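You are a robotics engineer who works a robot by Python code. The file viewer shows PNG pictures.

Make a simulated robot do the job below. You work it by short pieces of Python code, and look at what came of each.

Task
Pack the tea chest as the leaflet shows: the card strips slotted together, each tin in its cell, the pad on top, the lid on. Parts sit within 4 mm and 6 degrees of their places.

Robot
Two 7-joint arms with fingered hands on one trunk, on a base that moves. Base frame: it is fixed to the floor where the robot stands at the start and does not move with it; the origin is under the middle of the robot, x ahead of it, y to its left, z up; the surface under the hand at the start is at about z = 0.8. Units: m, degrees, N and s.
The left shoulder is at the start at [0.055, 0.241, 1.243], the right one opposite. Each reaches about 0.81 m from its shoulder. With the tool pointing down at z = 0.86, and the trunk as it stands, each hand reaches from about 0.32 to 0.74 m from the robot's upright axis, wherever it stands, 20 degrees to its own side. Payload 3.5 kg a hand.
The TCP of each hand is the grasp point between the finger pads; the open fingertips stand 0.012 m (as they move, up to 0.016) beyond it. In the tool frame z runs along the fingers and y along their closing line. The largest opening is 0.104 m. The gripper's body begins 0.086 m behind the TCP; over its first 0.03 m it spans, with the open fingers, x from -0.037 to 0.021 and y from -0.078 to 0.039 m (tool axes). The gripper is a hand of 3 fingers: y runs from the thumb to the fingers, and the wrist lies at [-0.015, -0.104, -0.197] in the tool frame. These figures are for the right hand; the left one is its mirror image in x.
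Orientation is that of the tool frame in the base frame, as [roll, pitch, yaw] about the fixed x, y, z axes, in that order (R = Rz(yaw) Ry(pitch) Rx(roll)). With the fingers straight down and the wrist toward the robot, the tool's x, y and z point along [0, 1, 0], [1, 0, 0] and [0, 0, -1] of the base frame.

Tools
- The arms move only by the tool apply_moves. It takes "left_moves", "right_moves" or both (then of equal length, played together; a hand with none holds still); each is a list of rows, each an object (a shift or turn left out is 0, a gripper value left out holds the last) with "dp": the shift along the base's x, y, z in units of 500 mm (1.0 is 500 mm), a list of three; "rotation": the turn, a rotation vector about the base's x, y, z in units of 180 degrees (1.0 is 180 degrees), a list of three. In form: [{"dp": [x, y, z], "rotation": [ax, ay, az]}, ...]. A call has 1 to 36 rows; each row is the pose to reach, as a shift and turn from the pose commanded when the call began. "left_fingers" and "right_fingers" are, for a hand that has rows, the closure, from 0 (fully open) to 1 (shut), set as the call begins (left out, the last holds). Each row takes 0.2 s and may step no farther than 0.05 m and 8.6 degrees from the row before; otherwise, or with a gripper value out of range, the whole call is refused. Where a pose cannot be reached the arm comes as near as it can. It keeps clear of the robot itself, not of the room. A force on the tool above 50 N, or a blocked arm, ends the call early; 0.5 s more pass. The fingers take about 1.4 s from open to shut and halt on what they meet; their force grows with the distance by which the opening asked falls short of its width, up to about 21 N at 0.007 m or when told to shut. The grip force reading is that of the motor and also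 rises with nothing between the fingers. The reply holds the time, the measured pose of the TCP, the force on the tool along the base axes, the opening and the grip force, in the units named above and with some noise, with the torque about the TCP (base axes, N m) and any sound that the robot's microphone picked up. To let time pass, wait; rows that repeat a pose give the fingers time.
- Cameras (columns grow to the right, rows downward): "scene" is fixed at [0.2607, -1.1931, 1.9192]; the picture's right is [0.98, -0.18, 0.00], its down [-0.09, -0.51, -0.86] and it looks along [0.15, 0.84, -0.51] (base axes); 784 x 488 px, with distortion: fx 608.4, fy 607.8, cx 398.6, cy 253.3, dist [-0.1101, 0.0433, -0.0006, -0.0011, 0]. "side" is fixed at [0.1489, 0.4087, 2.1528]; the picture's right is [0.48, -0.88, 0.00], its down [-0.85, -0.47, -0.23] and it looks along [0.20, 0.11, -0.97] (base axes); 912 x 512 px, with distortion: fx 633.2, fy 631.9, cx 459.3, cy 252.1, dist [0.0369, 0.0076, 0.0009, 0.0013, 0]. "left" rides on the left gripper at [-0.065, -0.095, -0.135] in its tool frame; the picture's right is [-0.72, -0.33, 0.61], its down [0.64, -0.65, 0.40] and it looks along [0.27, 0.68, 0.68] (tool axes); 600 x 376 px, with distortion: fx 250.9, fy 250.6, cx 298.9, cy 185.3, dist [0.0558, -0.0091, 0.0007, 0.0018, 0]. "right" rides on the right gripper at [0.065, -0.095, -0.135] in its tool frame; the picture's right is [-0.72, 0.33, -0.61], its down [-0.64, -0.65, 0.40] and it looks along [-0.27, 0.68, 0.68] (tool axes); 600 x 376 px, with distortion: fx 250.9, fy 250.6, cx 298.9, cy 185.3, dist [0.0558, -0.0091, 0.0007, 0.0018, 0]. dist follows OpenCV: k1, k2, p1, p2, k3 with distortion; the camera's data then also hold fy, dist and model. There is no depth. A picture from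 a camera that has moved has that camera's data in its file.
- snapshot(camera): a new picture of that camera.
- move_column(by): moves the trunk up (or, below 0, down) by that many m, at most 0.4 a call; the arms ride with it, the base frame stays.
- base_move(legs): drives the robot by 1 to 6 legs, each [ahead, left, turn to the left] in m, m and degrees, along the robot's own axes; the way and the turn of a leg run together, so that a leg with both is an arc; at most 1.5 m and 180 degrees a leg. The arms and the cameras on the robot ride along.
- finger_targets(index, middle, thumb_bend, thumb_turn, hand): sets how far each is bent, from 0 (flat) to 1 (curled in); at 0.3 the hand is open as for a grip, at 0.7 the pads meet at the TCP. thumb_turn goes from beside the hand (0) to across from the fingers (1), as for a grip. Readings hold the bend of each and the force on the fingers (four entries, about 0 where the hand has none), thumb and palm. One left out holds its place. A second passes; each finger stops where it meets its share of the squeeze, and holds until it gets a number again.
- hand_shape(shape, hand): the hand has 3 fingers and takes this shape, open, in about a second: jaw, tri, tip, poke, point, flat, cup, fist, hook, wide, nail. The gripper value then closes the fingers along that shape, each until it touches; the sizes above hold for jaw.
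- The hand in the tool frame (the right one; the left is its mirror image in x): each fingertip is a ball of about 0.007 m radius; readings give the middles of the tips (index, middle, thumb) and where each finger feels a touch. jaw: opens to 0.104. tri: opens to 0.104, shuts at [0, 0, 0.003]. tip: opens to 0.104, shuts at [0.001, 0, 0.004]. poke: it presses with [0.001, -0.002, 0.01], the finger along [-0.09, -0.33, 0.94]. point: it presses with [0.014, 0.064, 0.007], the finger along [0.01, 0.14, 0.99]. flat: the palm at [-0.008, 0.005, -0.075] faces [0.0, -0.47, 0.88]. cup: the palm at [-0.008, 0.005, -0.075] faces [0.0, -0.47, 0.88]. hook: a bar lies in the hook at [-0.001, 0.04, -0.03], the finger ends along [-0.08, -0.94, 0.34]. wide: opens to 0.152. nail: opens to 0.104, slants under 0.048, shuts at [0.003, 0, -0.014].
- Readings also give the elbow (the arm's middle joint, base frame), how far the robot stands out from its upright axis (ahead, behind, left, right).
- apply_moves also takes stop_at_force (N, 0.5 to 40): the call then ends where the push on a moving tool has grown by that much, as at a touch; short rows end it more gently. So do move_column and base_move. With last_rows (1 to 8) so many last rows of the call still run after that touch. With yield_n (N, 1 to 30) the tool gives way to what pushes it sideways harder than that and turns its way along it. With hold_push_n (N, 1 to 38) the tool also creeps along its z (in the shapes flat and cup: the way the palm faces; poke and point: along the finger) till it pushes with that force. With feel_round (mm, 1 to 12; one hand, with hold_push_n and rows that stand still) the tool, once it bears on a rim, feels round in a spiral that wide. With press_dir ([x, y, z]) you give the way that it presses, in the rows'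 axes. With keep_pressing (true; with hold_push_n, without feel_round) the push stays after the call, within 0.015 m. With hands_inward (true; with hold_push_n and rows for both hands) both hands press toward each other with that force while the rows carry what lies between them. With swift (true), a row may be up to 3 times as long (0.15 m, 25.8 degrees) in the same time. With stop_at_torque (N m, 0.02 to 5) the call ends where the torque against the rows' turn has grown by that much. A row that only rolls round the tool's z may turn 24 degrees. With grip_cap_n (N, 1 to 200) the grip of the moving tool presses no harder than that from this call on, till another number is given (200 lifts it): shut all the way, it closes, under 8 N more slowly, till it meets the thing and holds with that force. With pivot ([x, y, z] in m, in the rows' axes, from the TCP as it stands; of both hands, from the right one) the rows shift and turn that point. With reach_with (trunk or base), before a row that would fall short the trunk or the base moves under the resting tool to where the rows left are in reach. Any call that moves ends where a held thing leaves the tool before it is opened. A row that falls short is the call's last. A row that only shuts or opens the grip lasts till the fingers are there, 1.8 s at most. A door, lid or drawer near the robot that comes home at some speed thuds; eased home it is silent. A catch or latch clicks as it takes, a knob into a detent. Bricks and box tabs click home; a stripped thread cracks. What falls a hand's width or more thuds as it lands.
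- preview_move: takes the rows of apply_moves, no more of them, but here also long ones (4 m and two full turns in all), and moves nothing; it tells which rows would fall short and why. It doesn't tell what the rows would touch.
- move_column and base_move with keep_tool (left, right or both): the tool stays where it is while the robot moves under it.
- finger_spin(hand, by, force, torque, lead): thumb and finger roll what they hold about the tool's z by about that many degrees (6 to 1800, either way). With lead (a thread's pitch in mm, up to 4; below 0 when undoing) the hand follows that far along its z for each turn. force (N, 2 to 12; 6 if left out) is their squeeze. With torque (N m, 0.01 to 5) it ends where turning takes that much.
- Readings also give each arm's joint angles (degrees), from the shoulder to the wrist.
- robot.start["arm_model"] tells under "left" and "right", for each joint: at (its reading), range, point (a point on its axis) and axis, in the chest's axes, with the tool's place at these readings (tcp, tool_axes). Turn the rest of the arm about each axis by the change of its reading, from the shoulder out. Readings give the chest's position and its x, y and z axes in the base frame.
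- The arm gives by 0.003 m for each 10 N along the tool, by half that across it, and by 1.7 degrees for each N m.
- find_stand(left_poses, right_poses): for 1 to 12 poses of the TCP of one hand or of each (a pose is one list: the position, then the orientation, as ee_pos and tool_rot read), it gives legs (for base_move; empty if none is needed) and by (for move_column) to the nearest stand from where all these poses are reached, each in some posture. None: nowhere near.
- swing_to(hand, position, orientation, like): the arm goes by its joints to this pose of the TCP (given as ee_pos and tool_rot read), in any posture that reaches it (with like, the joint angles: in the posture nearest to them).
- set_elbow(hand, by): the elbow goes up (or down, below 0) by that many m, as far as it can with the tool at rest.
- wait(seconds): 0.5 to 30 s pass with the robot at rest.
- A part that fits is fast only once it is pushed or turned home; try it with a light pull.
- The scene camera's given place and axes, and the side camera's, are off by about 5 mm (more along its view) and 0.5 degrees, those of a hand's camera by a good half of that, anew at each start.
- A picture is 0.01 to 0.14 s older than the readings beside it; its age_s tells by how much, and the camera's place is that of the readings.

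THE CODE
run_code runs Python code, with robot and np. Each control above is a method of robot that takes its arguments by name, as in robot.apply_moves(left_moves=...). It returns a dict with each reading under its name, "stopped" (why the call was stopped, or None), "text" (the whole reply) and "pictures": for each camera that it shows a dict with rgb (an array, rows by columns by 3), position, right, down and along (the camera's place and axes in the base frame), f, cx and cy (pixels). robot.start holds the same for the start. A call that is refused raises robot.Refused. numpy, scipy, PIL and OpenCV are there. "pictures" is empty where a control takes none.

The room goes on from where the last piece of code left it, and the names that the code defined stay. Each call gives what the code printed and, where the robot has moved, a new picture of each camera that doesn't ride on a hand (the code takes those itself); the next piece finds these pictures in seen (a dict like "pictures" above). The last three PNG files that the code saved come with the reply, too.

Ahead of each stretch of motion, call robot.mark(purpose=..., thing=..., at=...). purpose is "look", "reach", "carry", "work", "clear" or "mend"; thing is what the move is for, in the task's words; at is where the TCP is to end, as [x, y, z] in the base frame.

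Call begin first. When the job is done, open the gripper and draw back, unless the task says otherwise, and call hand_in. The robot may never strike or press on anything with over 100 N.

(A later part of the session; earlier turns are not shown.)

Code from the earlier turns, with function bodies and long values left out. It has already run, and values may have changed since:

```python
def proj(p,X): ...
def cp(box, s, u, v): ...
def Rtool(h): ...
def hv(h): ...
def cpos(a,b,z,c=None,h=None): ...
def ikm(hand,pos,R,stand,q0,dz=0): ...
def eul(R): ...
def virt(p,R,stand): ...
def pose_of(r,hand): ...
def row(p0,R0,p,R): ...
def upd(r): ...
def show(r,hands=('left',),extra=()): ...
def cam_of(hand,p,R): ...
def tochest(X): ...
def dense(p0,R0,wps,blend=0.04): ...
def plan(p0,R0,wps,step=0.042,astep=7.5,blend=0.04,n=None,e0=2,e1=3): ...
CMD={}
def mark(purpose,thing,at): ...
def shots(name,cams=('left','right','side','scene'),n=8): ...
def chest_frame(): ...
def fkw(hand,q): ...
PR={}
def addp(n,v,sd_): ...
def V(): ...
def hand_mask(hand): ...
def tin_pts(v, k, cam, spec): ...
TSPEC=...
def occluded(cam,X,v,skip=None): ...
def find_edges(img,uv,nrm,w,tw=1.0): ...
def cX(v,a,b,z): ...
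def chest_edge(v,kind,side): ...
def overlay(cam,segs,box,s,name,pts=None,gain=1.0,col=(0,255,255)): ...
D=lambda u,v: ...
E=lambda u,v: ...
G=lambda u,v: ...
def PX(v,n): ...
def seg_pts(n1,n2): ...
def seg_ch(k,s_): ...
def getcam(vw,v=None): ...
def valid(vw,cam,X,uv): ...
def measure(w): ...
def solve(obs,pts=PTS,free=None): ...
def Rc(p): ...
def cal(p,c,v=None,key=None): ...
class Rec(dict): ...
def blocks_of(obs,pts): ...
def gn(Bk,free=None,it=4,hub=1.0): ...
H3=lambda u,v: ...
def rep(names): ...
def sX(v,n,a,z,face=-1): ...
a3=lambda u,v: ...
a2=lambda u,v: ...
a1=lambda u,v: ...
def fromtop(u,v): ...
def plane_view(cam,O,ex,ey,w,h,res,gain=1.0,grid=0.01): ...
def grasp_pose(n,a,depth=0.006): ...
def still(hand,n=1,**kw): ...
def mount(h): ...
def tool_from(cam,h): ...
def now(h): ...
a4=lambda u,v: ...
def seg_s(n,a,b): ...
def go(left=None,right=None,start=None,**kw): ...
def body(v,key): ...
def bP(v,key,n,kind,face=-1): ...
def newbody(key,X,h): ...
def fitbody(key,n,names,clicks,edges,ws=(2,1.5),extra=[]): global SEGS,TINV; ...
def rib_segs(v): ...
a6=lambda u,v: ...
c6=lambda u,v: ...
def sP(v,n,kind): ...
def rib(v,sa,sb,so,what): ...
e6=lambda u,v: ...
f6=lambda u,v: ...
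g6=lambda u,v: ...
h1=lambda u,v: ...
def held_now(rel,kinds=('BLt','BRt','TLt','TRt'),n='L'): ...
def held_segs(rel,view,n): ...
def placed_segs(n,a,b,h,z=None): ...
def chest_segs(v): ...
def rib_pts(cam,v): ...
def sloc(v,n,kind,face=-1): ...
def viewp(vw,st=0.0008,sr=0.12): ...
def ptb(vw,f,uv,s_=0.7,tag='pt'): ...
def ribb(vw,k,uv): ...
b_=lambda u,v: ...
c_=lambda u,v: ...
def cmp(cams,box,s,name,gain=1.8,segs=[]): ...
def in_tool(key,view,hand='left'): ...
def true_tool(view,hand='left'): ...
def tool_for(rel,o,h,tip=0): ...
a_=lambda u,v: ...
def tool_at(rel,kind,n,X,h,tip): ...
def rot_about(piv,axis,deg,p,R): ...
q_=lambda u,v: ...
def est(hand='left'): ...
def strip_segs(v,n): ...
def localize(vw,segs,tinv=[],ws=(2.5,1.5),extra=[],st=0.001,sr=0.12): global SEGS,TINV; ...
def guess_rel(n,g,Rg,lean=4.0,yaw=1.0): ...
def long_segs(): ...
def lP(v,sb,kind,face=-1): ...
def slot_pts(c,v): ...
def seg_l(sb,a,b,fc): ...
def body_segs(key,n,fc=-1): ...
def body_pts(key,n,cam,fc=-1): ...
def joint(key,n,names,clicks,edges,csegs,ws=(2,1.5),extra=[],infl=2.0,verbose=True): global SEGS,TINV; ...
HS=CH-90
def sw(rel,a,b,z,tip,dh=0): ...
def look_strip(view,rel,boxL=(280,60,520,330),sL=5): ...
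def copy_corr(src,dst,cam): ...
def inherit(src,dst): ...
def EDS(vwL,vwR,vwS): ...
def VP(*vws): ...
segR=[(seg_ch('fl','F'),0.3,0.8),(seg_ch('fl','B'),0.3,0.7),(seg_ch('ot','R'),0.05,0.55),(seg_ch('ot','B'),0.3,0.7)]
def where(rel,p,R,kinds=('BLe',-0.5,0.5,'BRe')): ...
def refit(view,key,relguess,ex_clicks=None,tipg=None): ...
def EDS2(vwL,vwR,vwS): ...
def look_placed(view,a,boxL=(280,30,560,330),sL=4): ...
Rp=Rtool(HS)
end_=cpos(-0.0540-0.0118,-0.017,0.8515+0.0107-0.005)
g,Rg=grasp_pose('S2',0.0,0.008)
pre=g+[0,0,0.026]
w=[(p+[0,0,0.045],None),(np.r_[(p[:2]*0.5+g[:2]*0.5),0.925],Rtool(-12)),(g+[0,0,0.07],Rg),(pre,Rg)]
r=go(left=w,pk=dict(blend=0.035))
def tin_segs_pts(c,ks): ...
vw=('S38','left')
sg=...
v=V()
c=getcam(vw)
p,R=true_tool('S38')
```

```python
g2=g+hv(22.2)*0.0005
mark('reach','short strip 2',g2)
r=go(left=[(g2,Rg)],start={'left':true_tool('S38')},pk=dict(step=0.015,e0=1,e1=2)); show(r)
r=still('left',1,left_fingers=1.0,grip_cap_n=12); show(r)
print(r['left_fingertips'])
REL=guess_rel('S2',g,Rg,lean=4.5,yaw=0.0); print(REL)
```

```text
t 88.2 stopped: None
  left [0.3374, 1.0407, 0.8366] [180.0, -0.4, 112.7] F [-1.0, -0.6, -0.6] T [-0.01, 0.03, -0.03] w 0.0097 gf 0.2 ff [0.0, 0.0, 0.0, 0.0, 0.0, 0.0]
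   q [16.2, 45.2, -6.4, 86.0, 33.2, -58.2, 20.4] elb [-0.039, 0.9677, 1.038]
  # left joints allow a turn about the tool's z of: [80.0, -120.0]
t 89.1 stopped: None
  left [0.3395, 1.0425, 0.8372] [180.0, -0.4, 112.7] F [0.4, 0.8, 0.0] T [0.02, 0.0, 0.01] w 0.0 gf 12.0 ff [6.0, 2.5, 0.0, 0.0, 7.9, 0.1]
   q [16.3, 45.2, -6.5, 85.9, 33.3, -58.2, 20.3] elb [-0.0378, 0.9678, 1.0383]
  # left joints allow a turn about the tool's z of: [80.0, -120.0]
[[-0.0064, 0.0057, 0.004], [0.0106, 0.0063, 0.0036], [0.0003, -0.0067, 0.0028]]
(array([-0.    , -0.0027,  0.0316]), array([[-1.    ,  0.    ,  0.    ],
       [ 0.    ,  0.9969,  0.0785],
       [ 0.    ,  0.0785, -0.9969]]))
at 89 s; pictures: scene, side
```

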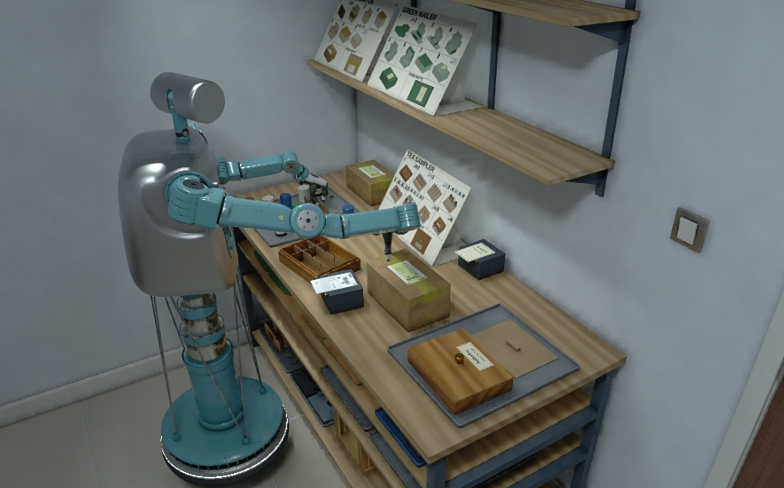

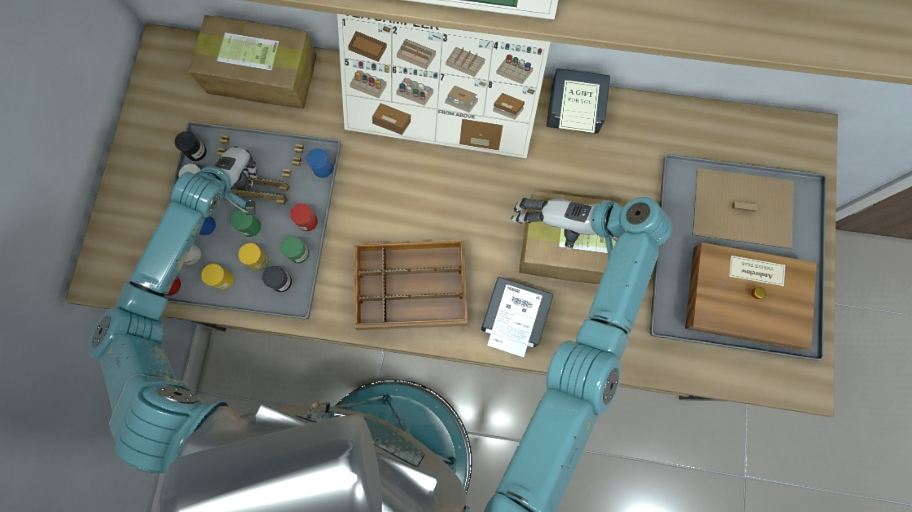

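```python
def carry_strip(rel,a,thing):
    p,R=now('left')
    ph,Rh=sw(rel,a,0.0785,0.8665,-4.5)
    mid=np.r_[p[:2]*0.5+ph[:2]*0.5,0.94]
    w=[(p+[0,0,0.03],None),(p+[0,0,0.095],None),(mid,Rtool(-20)),(ph+[0,0,0.04],Rh),(ph,Rh)]
    mark('carry',thing,ph)
    return go(left=w,start={'left':(p,R)},pk=dict(blend=0.035,e0=3,e1=3))
r=carry_strip(REL,0.0002,'short strip 2'); show(r)
shots('S39',('left','right','side'))
v=V()
overlay(getcam(('S39','left')),held_segs(REL,'S39','S'),(200,80,480,350),5,'a.png',gain=1.4)
overlay(getcam(('S39','right')),held_segs(REL,'S39','S'),(70,15,250,165),7,'b.png',gain=1.4)
overlay(getcam(('S39','side')),held_segs(REL,'S39','S')[:2],(345,225,475,335),9,'c.png',gain=1.1)
```

```text
t 93.0 stopped: None
  left [0.3069, 0.6226, 0.9007] [175.4, 4.8, 31.2] F [0.2, 0.1, -0.2] T [0.0, 0.04, 0.02] w 0.0 gf 11.5 ff [7.8, 4.0, 0.0, 0.0, 11.8, 0.0]
   q [32.9, 27.8, -38.0, 108.6, 58.5, -72.7, -18.4] elb [0.0499, 0.8915, 1.0106]
  # left joints allow a turn about the tool's z of: [170.0, -100.0]
at 93 s; pictures: scene, side, a.png, b.png, c.png
```

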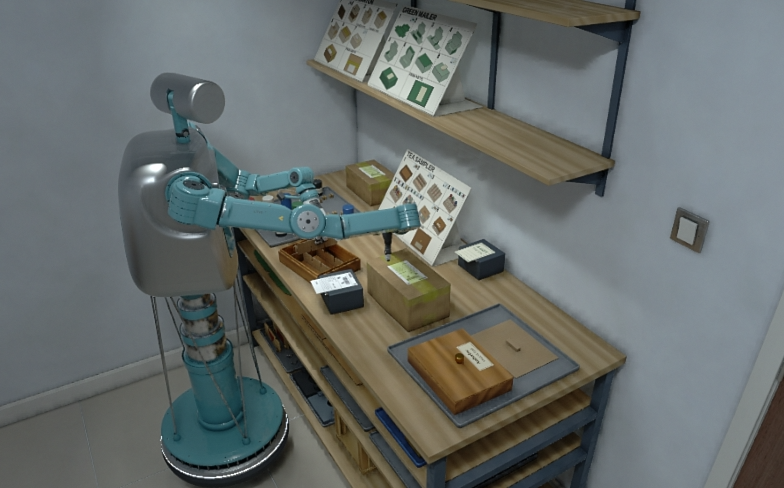

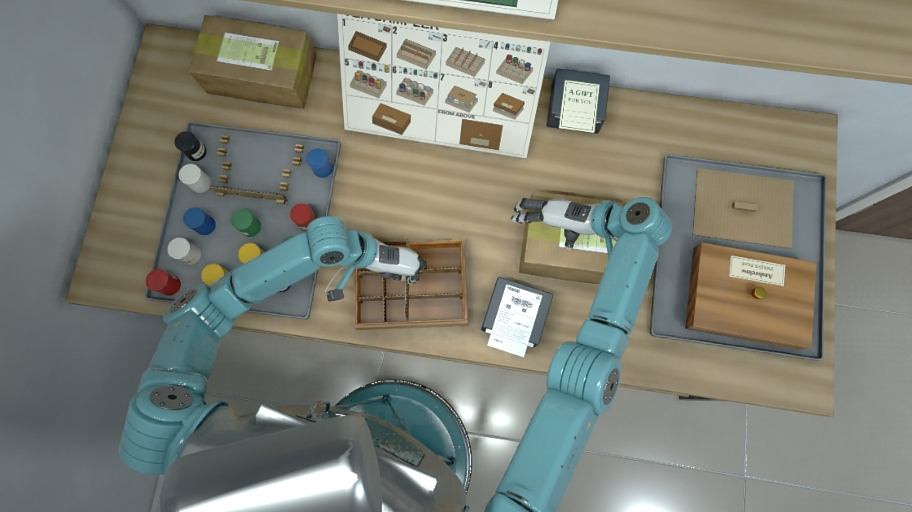

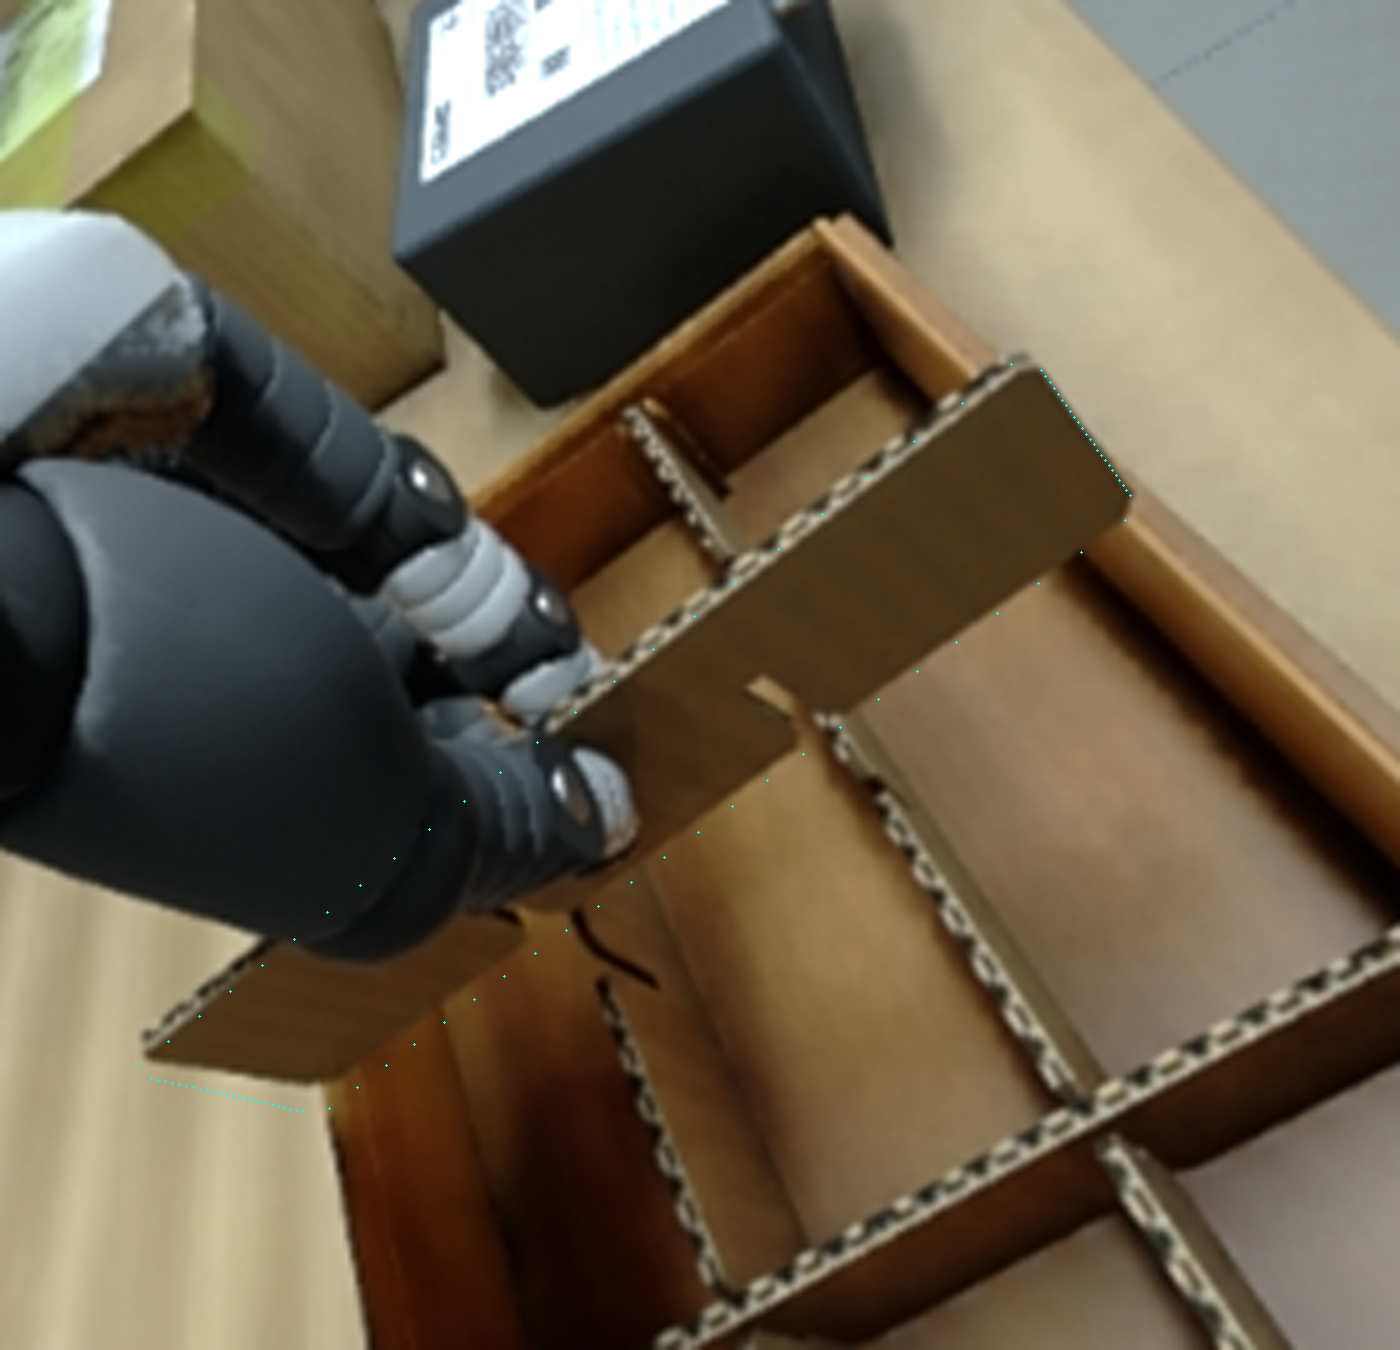

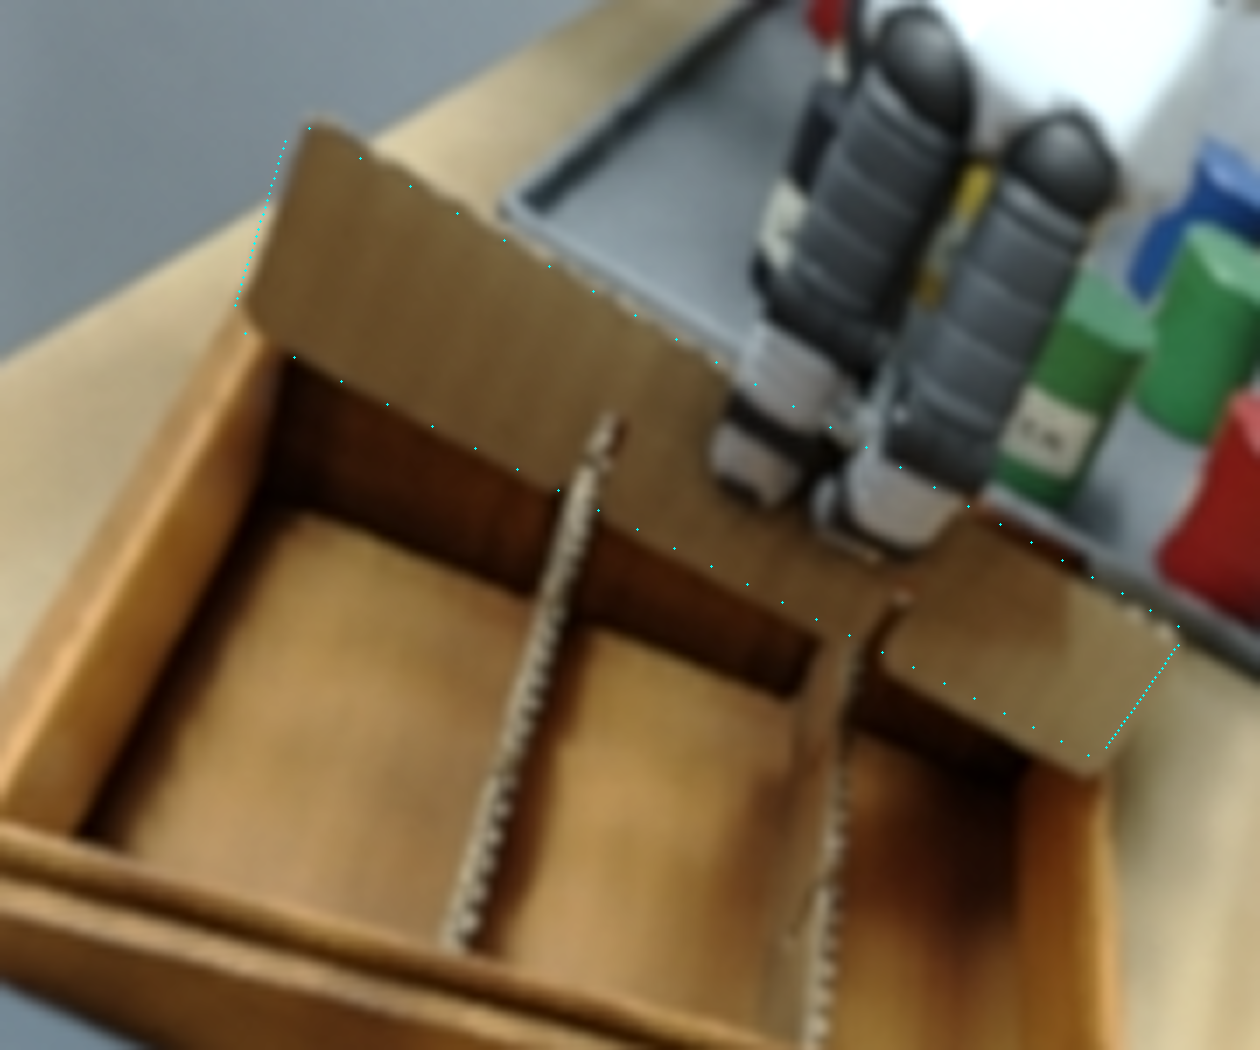

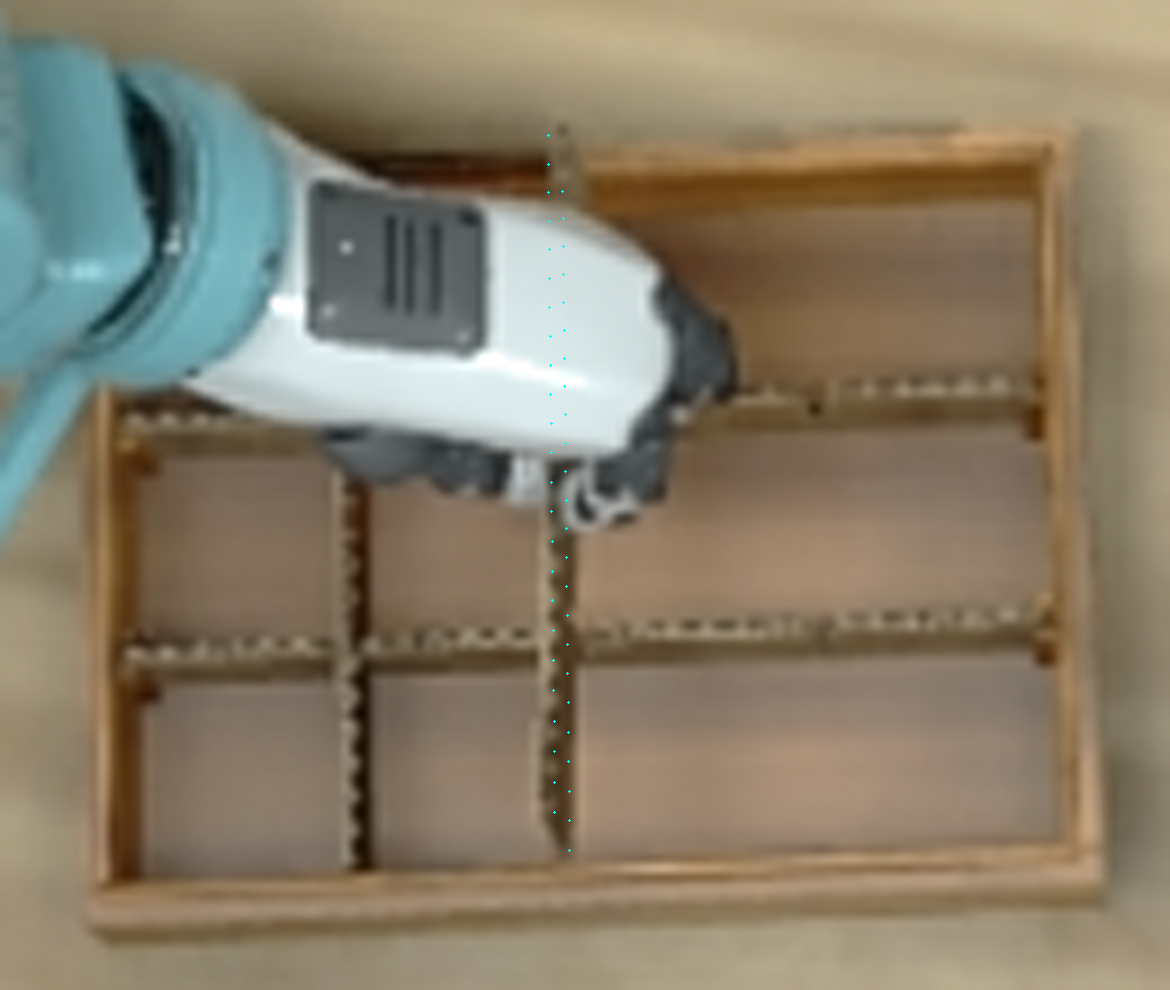

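```python
vwL=('S39','left'); vwR=('S39','right'); vwS=('S39','side')
bL=(200,80); bR=(70,15); bS=(345,225)
segL2=[(seg_ch('fl','F'),0.3,0.55),(seg_ch('fl','F'),0.88,0.98),(seg_ch('fl','R'),0.03,0.28),(seg_ch('fl','R'),0.38,0.55),(seg_ch('ot','F'),0.05,0.42),(seg_ch('ot','F'),0.7,0.98),(seg_ch('fl','B'),0.05,0.45),(seg_ch('ot','L'),0.05,0.4),(seg_l(1,'BLt','BRt',-1),0.3,0.48)]
segR2=[(seg_ch('fl','F'),0.55,0.85),(seg_ch('fl','B'),0.4,0.75),(seg_ch('ot','R'),0.05,0.55),(seg_ch('ot','B'),0.4,0.75)]
localize(vwL,segL2); localize(vwR,segR2)
p,R=true_tool('S39'); nm=newbody('B1',p+R@REL[0],HS); PR['B1Ry'][0]=-4.5; PR['B1H'][0]=HS-2
cl=[(vwL,'TRe',cp(bL,5,1041,369),1.2),(vwL,'BRe',cp(bL,5,1133,496),0.7),(vwL,'BRt',cp(bL,5,1122,522),0.9),(vwL,0.5,cp(bL,5,755,682),0.9),(vwL,(0.5,-1),cp(bL,5,795,750),1.2),(vwL,'TLe',cp(bL,5,147,1056),1.2),(vwL,'BLe',cp(bL,5,305,1084),1.5),
    (vwR,0.5,cp(bR,7,615,420),0.8,1),(vwR,-0.5,cp(bR,7,902,597),0.8,1),(vwR,'BLt',cp(bR,7,1090,777),0.8,1),(vwR,'BRe',cp(bR,7,243,305),0.8,1),
    (vwS,'TRt0',cp(bS,9,548,815),0.8),(vwS,'TLt0',cp(bS,9,562,130),0.8)]
def EDS3(vwL,vwR,vwS): return [(vwL,'BLt','BRt',0.02,0.28,-1),(vwL,'BLt','BRt',0.45,0.6,-1),(vwL,'BLt','BRt',0.72,0.97,-1),(vwL,'TRe','BRe',0.1,0.8,-1),(vwL,'TLe','BLe',0.1,0.9,-1),
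    (vwR,'BLt','BRt',0.03,0.28,1),(vwR,'BLt','BRt',0.39,0.6,1),(vwR,'BLt','BRt',0.72,0.97,1),(vwR,'TLt','TRt',0.65,0.97,-1),(vwR,'TRe','BRe',0.05,0.4,1),(vwS,'BLt','BRt',0.62,0.93,1)]
joint('B1','S',nm+VP(vwL,vwR),cl,EDS3(vwL,vwR,vwS),[(vwL,)+s for s in segL2]+[(vwR,)+s for s in segR2])
v=V()
def rep(key): v=V(); print(tochest([bP(v,key,'S',k,0) for k in('BLe','BRe','TLt','TRt',-0.5,0.5)]).round(4))
rep('B1')
c=getcam(vwL); overlay(c,body_segs('B1','S')+chest_segs(v)+placed_segs('S',-0.0548,0,HS)[:1],(200,80,520,376),4,'a.png',gain=1.6,pts=body_pts('B1','S',c)+slot_pts(c,v)+rib_pts(c,v))
c=getcam(vwR); overlay(c,body_segs('B1','S',1)+chest_segs(v),(70,15,250,165),7,'b.png',gain=1.4,pts=body_pts('B1','S',c,1))
RB1=in_tool('B1','S39'); print(RB1); print(true_tool('S39')[0],eul(true_tool('S39')[1]),CMD['left'][0])
```

```text
('S39', 'left') corr [0.73, -0.56, -0.92, -0.32, -1.03, -0.38] res [-1.7, -0.29, -0.19, 0.14, 0.61, -0.99]
('S39', 'right') corr [0.72, 0.04, -0.87, 0.09, 0.58, 0.07] res [-0.07, 0.08, -0.03, -0.08]
  click (('S39', 'left'), 0.5) [-1.6  1. ]
  click (('S39', 'right'), -0.5) [ 1.2 -1.4]
  click (('S39', 'side'), 'TRt0') [-0.2 -1.6]
  edges [('l', -0.05), ('l', 0.2), ('l', 0.42), ('l', -0.1), ('r', 0.11), ('r', -0.13), ('r', -0.18), ('r', 0.24), ('r', 0.67), ('s', 0.07), ('l', -1.52), ('l', -0.11), ('l', -0.19), ('l', 0.09), ('l', 1.77), ('l', -0.85), ('r', -0.75), ('r', -0.03), ('r', -0.08), ('r', -0.18)]
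   B1X 0.3049±0.0003; B1Y 0.6196±0.0003; B1Z 0.8707±0.0004; B1H -60.3361±0.2009; B1Rx 1.3907±0.7496; B1Ry -5.9473±0.2460; S39left_tx -0.0001±0.0005; S39left_ty -0.0002±0.0005; S39left_tz -0.0008±0.0006; S39left_rx -0.4331±0.0865; S39left_ry -0.2023±0.0959; S39left_rz -0.3546±0.0993; S39right_tx 0.0008±0.0007; S39right_ty -0.0008±0.0006; S39right_tz -0.0006±0.0007; S39right_rx 0.1740±0.0981; S39right_ry 0.1436±0.0883; S39right_rz -0.0986±0.1051
[[ 0.002   0.0782  0.8664]
 [-0.0029 -0.0819  0.8831]
 [ 0.0012  0.0797  0.9021]
 [-0.0036 -0.0759  0.9183]
 [ 0.0001  0.0272  0.8876]
 [-0.0016 -0.0276  0.8933]]
(array([-0.0002, -0.0012,  0.0308]), array([[-0.9991, -0.0371,  0.0201],
       [-0.0359,  0.9978,  0.0556],
       [-0.0221,  0.0549, -0.9982]]))
[0.3067 0.622  0.9013] [175.6387605994994, 4.842581702839718, 31.750475497145764] [0.3076 0.6203 0.9004]
at 93 s; pictures: a.png, b.png
```

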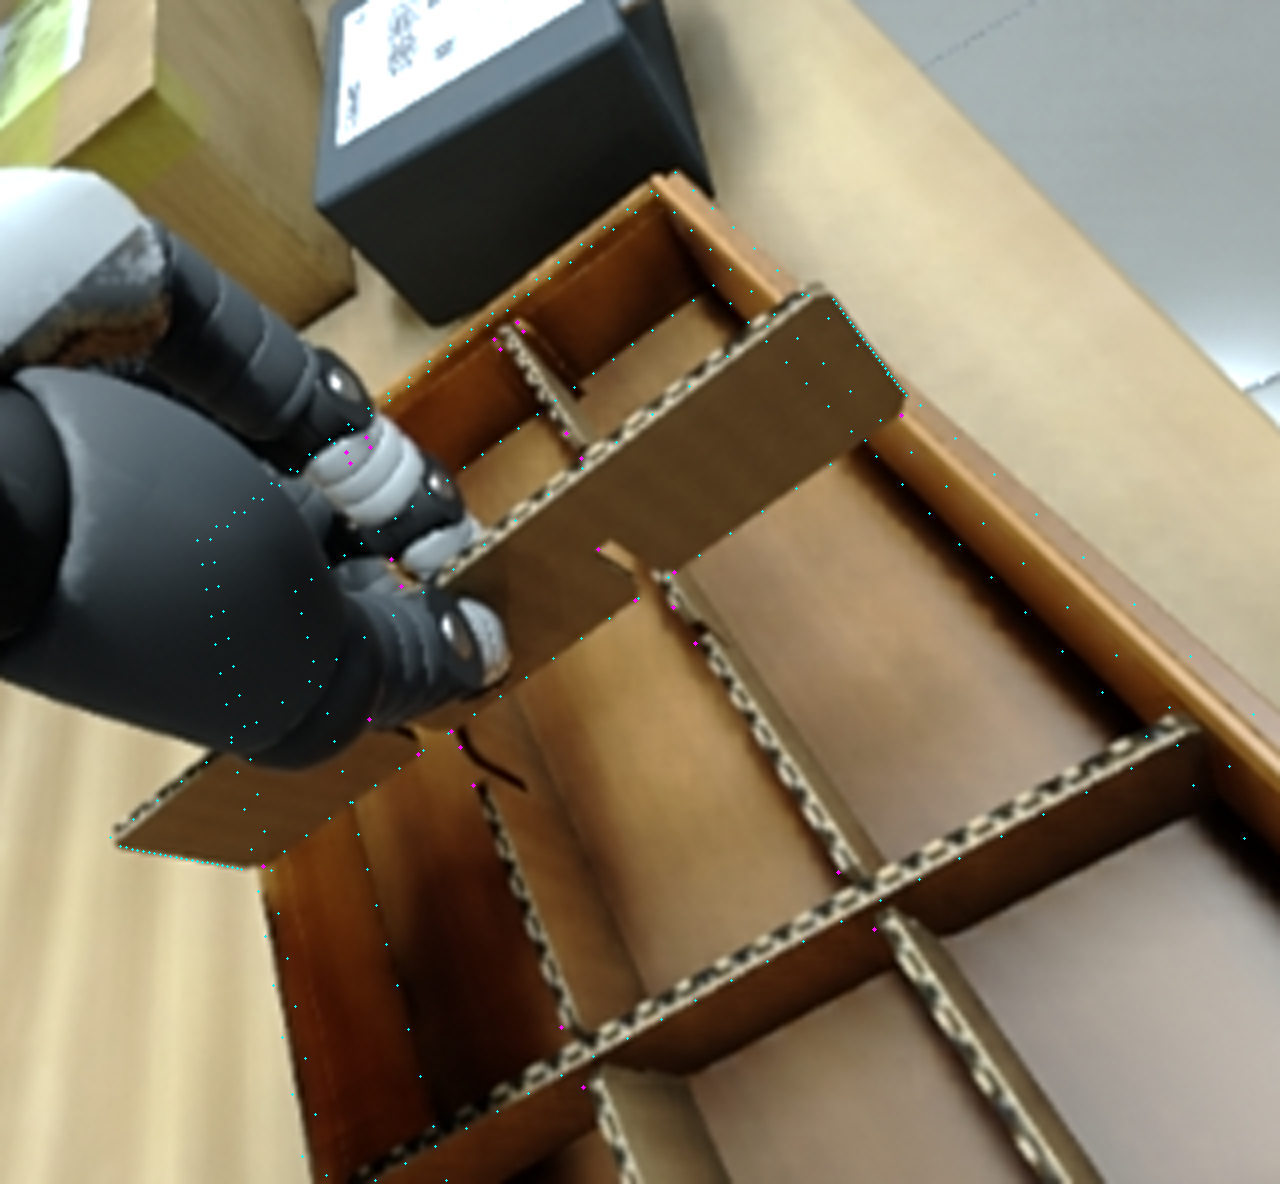

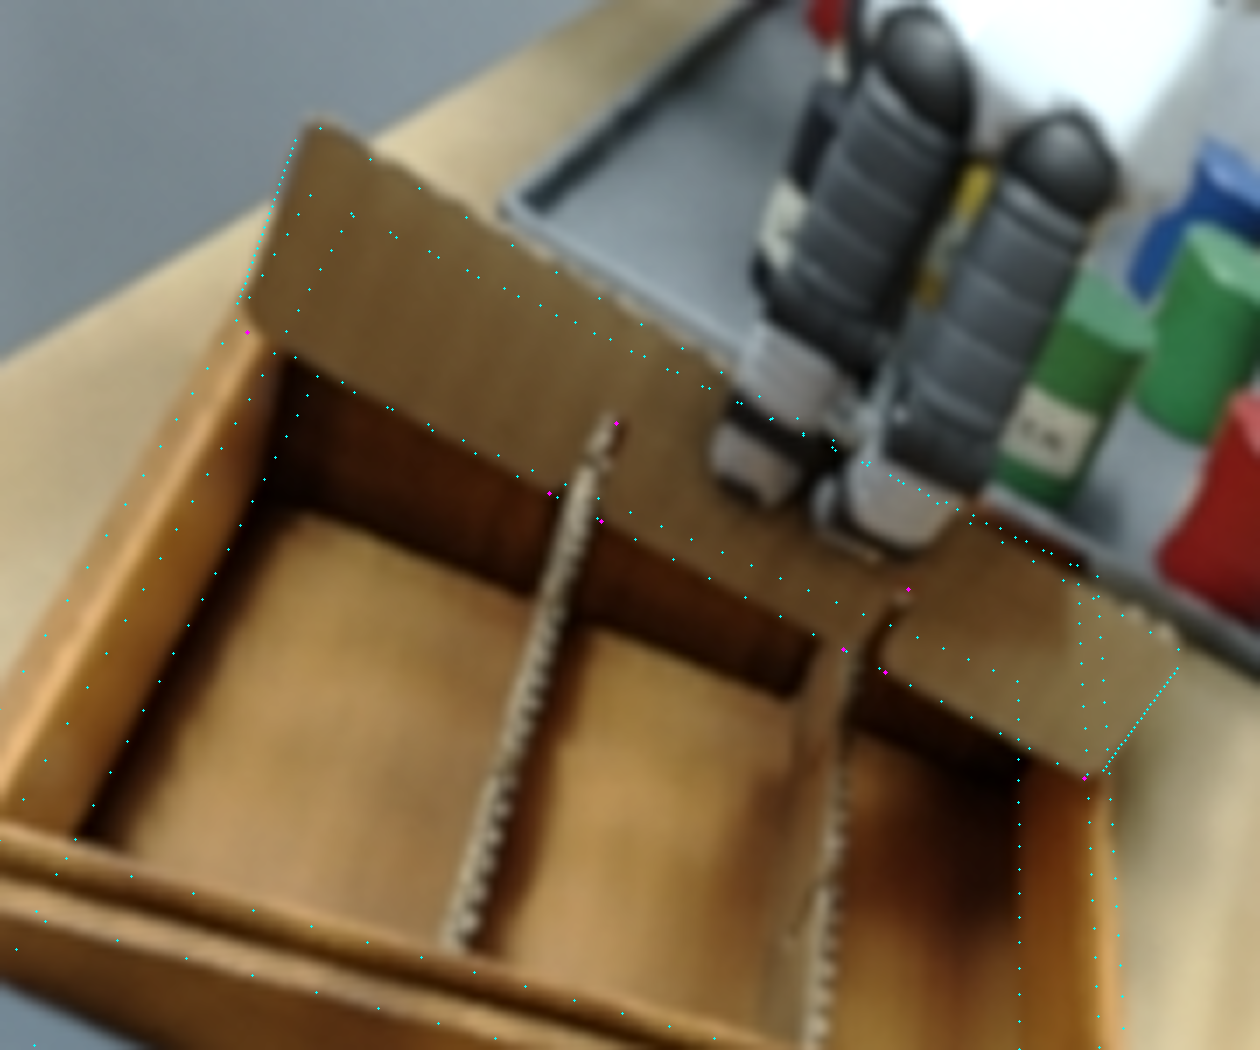

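```python
def slotb(vw,sb,k,s_,uv,sg=1.2): return ptb(vw,lambda v:lP(v,sb,(k,s_),0),uv,sg,('slot',sb,k,s_))
b4=(200,80)
ex=[slotb(vwL,-1,0,-1,cp(b4,4,705,638)),slotb(vwL,1,0,-1,cp(b4,4,482,786)),slotb(vwL,-1,-1,-1,cp(b4,4,885,915),1.5),slotb(vwL,1,-1,-1,cp(b4,4,597,1083),1.5),ribb(vwL,(1,-1,-1,'ri'),cp(b4,4,523,325))]
segL2=[(seg_ch('fl','F'),0.88,0.98),(seg_ch('fl','R'),0.03,0.28),(seg_ch('fl','R'),0.38,0.55),(seg_ch('ot','F'),0.25,0.42),(seg_ch('ot','F'),0.7,0.98),(seg_ch('fl','B'),0.33,0.48),(seg_l(1,'BLt','BRt',-1),0.3,0.48)]
localize(vwL,segL2,extra=ex); localize(vwR,segR2)
joint('B1','S',nm+VP(vwL,vwR),cl,EDS3(vwL,vwR,vwS),[(vwL,)+s for s in segL2]+[(vwR,)+s for s in segR2],extra=ex)
v=V(); rep('B1')
c=getcam(vwL); overlay(c,body_segs('B1','S')+chest_segs(v)+placed_segs('S',-0.0548,0,HS)[:1],(200,80,560,376),4,'a.png',gain=1.6,pts=body_pts('B1','S',c)+slot_pts(c,v)+rib_pts(c,v))
RB1=in_tool('B1','S39'); print(RB1); print(true_tool('S39')[0],eul(true_tool('S39')[1]),CMD['left'][0])
```

```text
('S39', 'left') corr [-1.59, 0.1, 2.41, 0.06, 0.48, 0.12] res [0.51, 0.06, -0.09, -0.15, -0.4]
('S39', 'right') corr [0.72, 0.04, -0.87, 0.09, 0.58, 0.07] res [-0.07, 0.08, -0.03, -0.08]
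  click (('S39', 'left'), 'BRt') [ 1.4 -1.1]
  click (('S39', 'left'), 0.5) [-1.4  0.6]
  click (('S39', 'right'), -0.5) [ 1.7 -1.1]
  click (('S39', 'side'), 'TRt0') [-0.4 -2.4]
  click (('S39', 'left'), (1, -1, -1, 'ri')) [0.4 1.6]
  edges [('l', -0.02), ('l', 0.17), ('l', 0.01), ('l', -0.06), ('r', 0.15), ('r', -0.13), ('r', -0.25), ('r', 0.16), ('r', 0.12), ('s', 0.17), ('l', 0.61), ('l', 0.12), ('l', -0.01), ('l', -0.4), ('l', -0.33), ('r', 0.01), ('r', 0.19), ('r', -0.21), ('r', -0.05)]
   B1X 0.3063±0.0003; B1Y 0.6201±0.0003; B1Z 0.8703±0.0004; B1H -60.8654±0.1946; B1Rx 1.2382±0.7436; B1Ry -5.7539±0.2457; S39left_tx -0.0014±0.0005; S39left_ty 0.0021±0.0004; S39left_tz -0.0001±0.0005; S39left_rx 0.0059±0.0895; S39left_ry -0.0058±0.0958; S39left_rz 0.1135±0.1026; S39right_tx 0.0010±0.0007; S39right_ty -0.0007±0.0006; S39right_tz 0.0002±0.0007; S39right_rx 0.0452±0.0980; S39right_ry 0.1036±0.0884; S39right_rz 0.0328±0.1052
[[ 0.0031  0.0797  0.8663]
 [-0.0033 -0.0804  0.8824]
 [ 0.0023  0.081   0.902 ]
 [-0.0039 -0.0745  0.9176]
 [ 0.0007  0.0286  0.8873]
 [-0.0015 -0.0261  0.8928]]
(array([-0.0004, -0.0014,  0.0306]), array([[-0.9992, -0.0347,  0.0183],
       [-0.0335,  0.9976,  0.06  ],
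       [-0.0203,  0.0594, -0.998 ]]))
[0.3083 0.6225 0.9008] [175.51922631988035, 4.744889690891962, 31.08720272886973] [0.3076 0.6203 0.9004]
at 93 s; pictures: a.png
```

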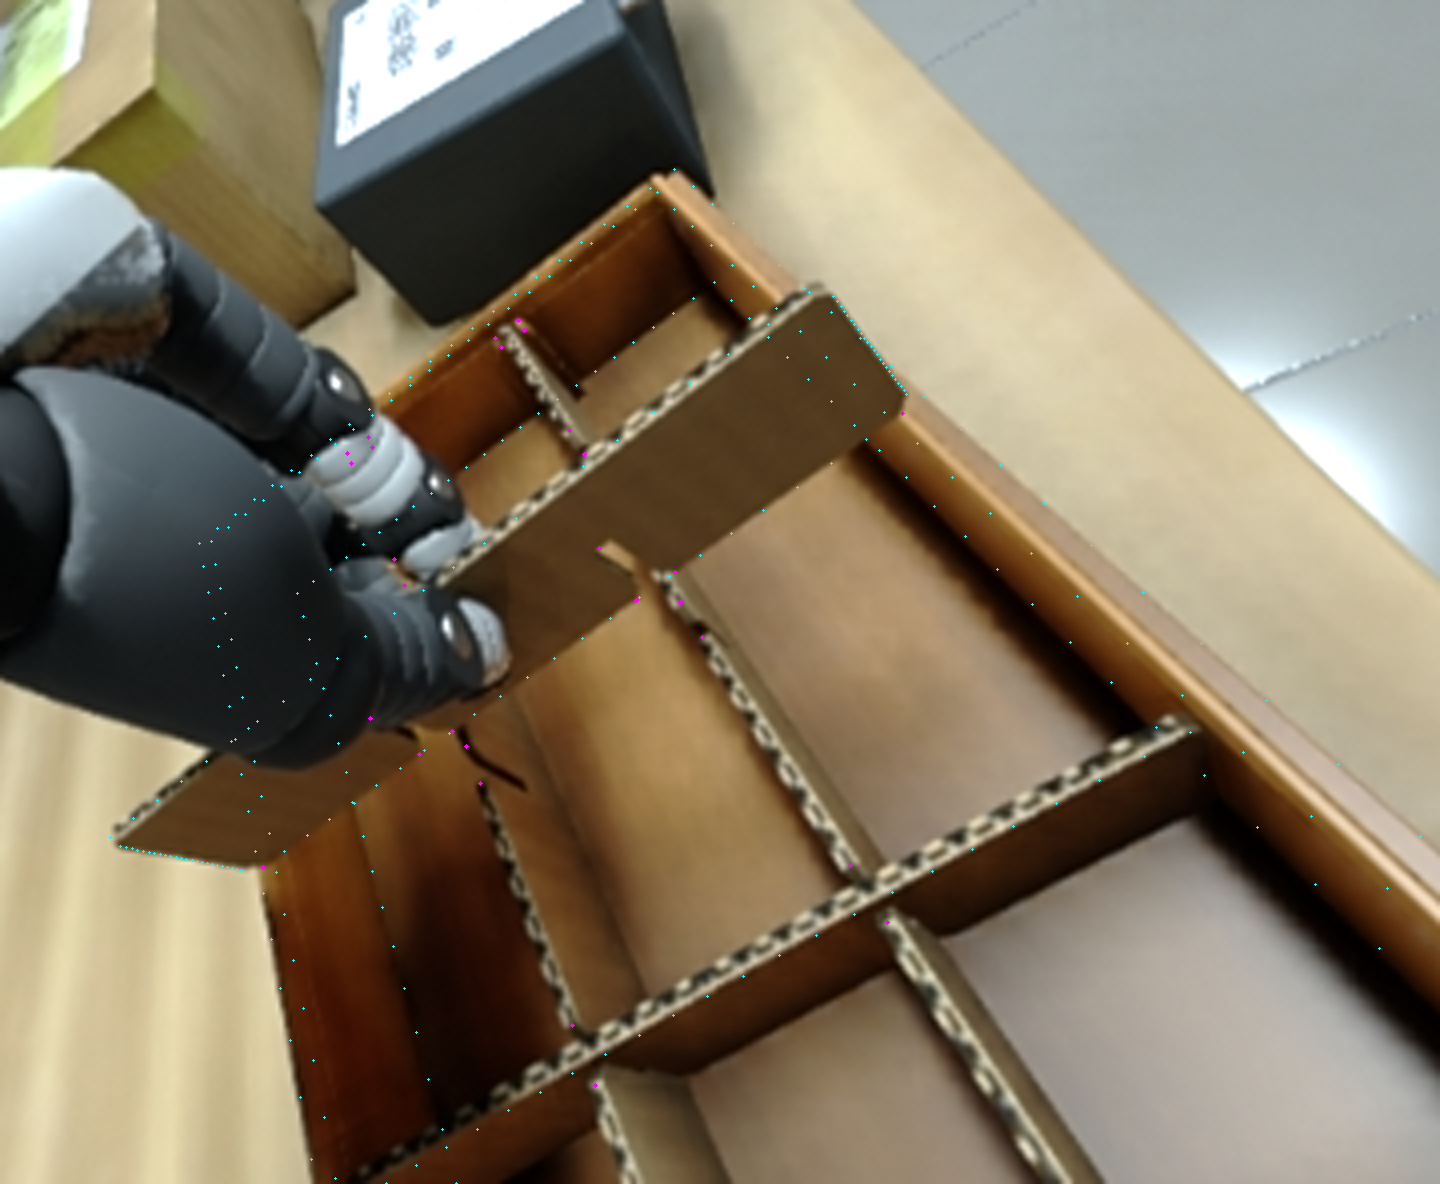

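```python
def enter(rel,a,view,thing):
    w=[sw(rel,a,0.0787,0.8600,-5.2),sw(rel,a,0.0790,0.8510,-5.0),sw(rel,a,0.0815,0.8495,-4.6),sw(rel,a,0.0815,0.8488,0.5)]
    mark('work',thing,w[-1][0])
    return go(left=w,start={'left':true_tool(view)},pk=dict(step=0.003,astep=1.3,blend=0.001,e0=1,e1=1),stop_at_force=6)
r=enter(RB1,0.0002,'S39','short strip 2'); show(r)
shots('S40',('left','right','side'))
localize(('S40','right'),segR2)
def look_cmd(view,rel,boxL=(200,80,520,376),sL=4):
    v=V(); vl=(view,'left'); vr=(view,'right'); vs=(view,'side')
    p,R=CMD['left']; f=lambda k,fc:p+R@(rel[0]+rel[1]@sloc(v,'S',k,fc))
    sg=lambda fc:[(f(a,fc),f(b,fc)) for a,b in[('TLt','TRt'),('BLt','BRt'),('TLe','BLe'),('TRe','BRe')]]
    c=getcam(vl); overlay(c,sg(-1),boxL,sL,'a.png',gain=1.7,pts=slot_pts(c,v))
    overlay(getcam(vr),sg(1),(60,30,250,190),7,'b.png',gain=1.4)
    c=getcam(vs); overlay(c,sg(0)[:2],(345,225,475,335),9,'c.png',gain=1.1,pts=slot_pts(c,v))
look_cmd('S40',RB1)
```

```text
t 95.7 stopped: None
  left [0.3068, 0.6192, 0.8752] [176.4, -1.5, 33.6] F [2.3, 1.4, 0.9] T [-0.03, 0.05, 0.0] w 0.0 gf 11.0 ff [8.5, 3.6, 0.0, 0.0, 12.1, 0.0]
   q [29.4, 27.7, -41.0, 111.0, 47.4, -68.7, -16.0] elb [0.0346, 0.8874, 0.9996]
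  # left joints allow a turn about the tool's z of: [180.0, -90.0]
('S40', 'right') corr [0.76, 0.04, -0.69, 0.11, 0.39, 0.09] res [0.04, 0.1, -0.03, -0.13]
at 96 s; pictures: scene, side, a.png, b.png, c.png
```

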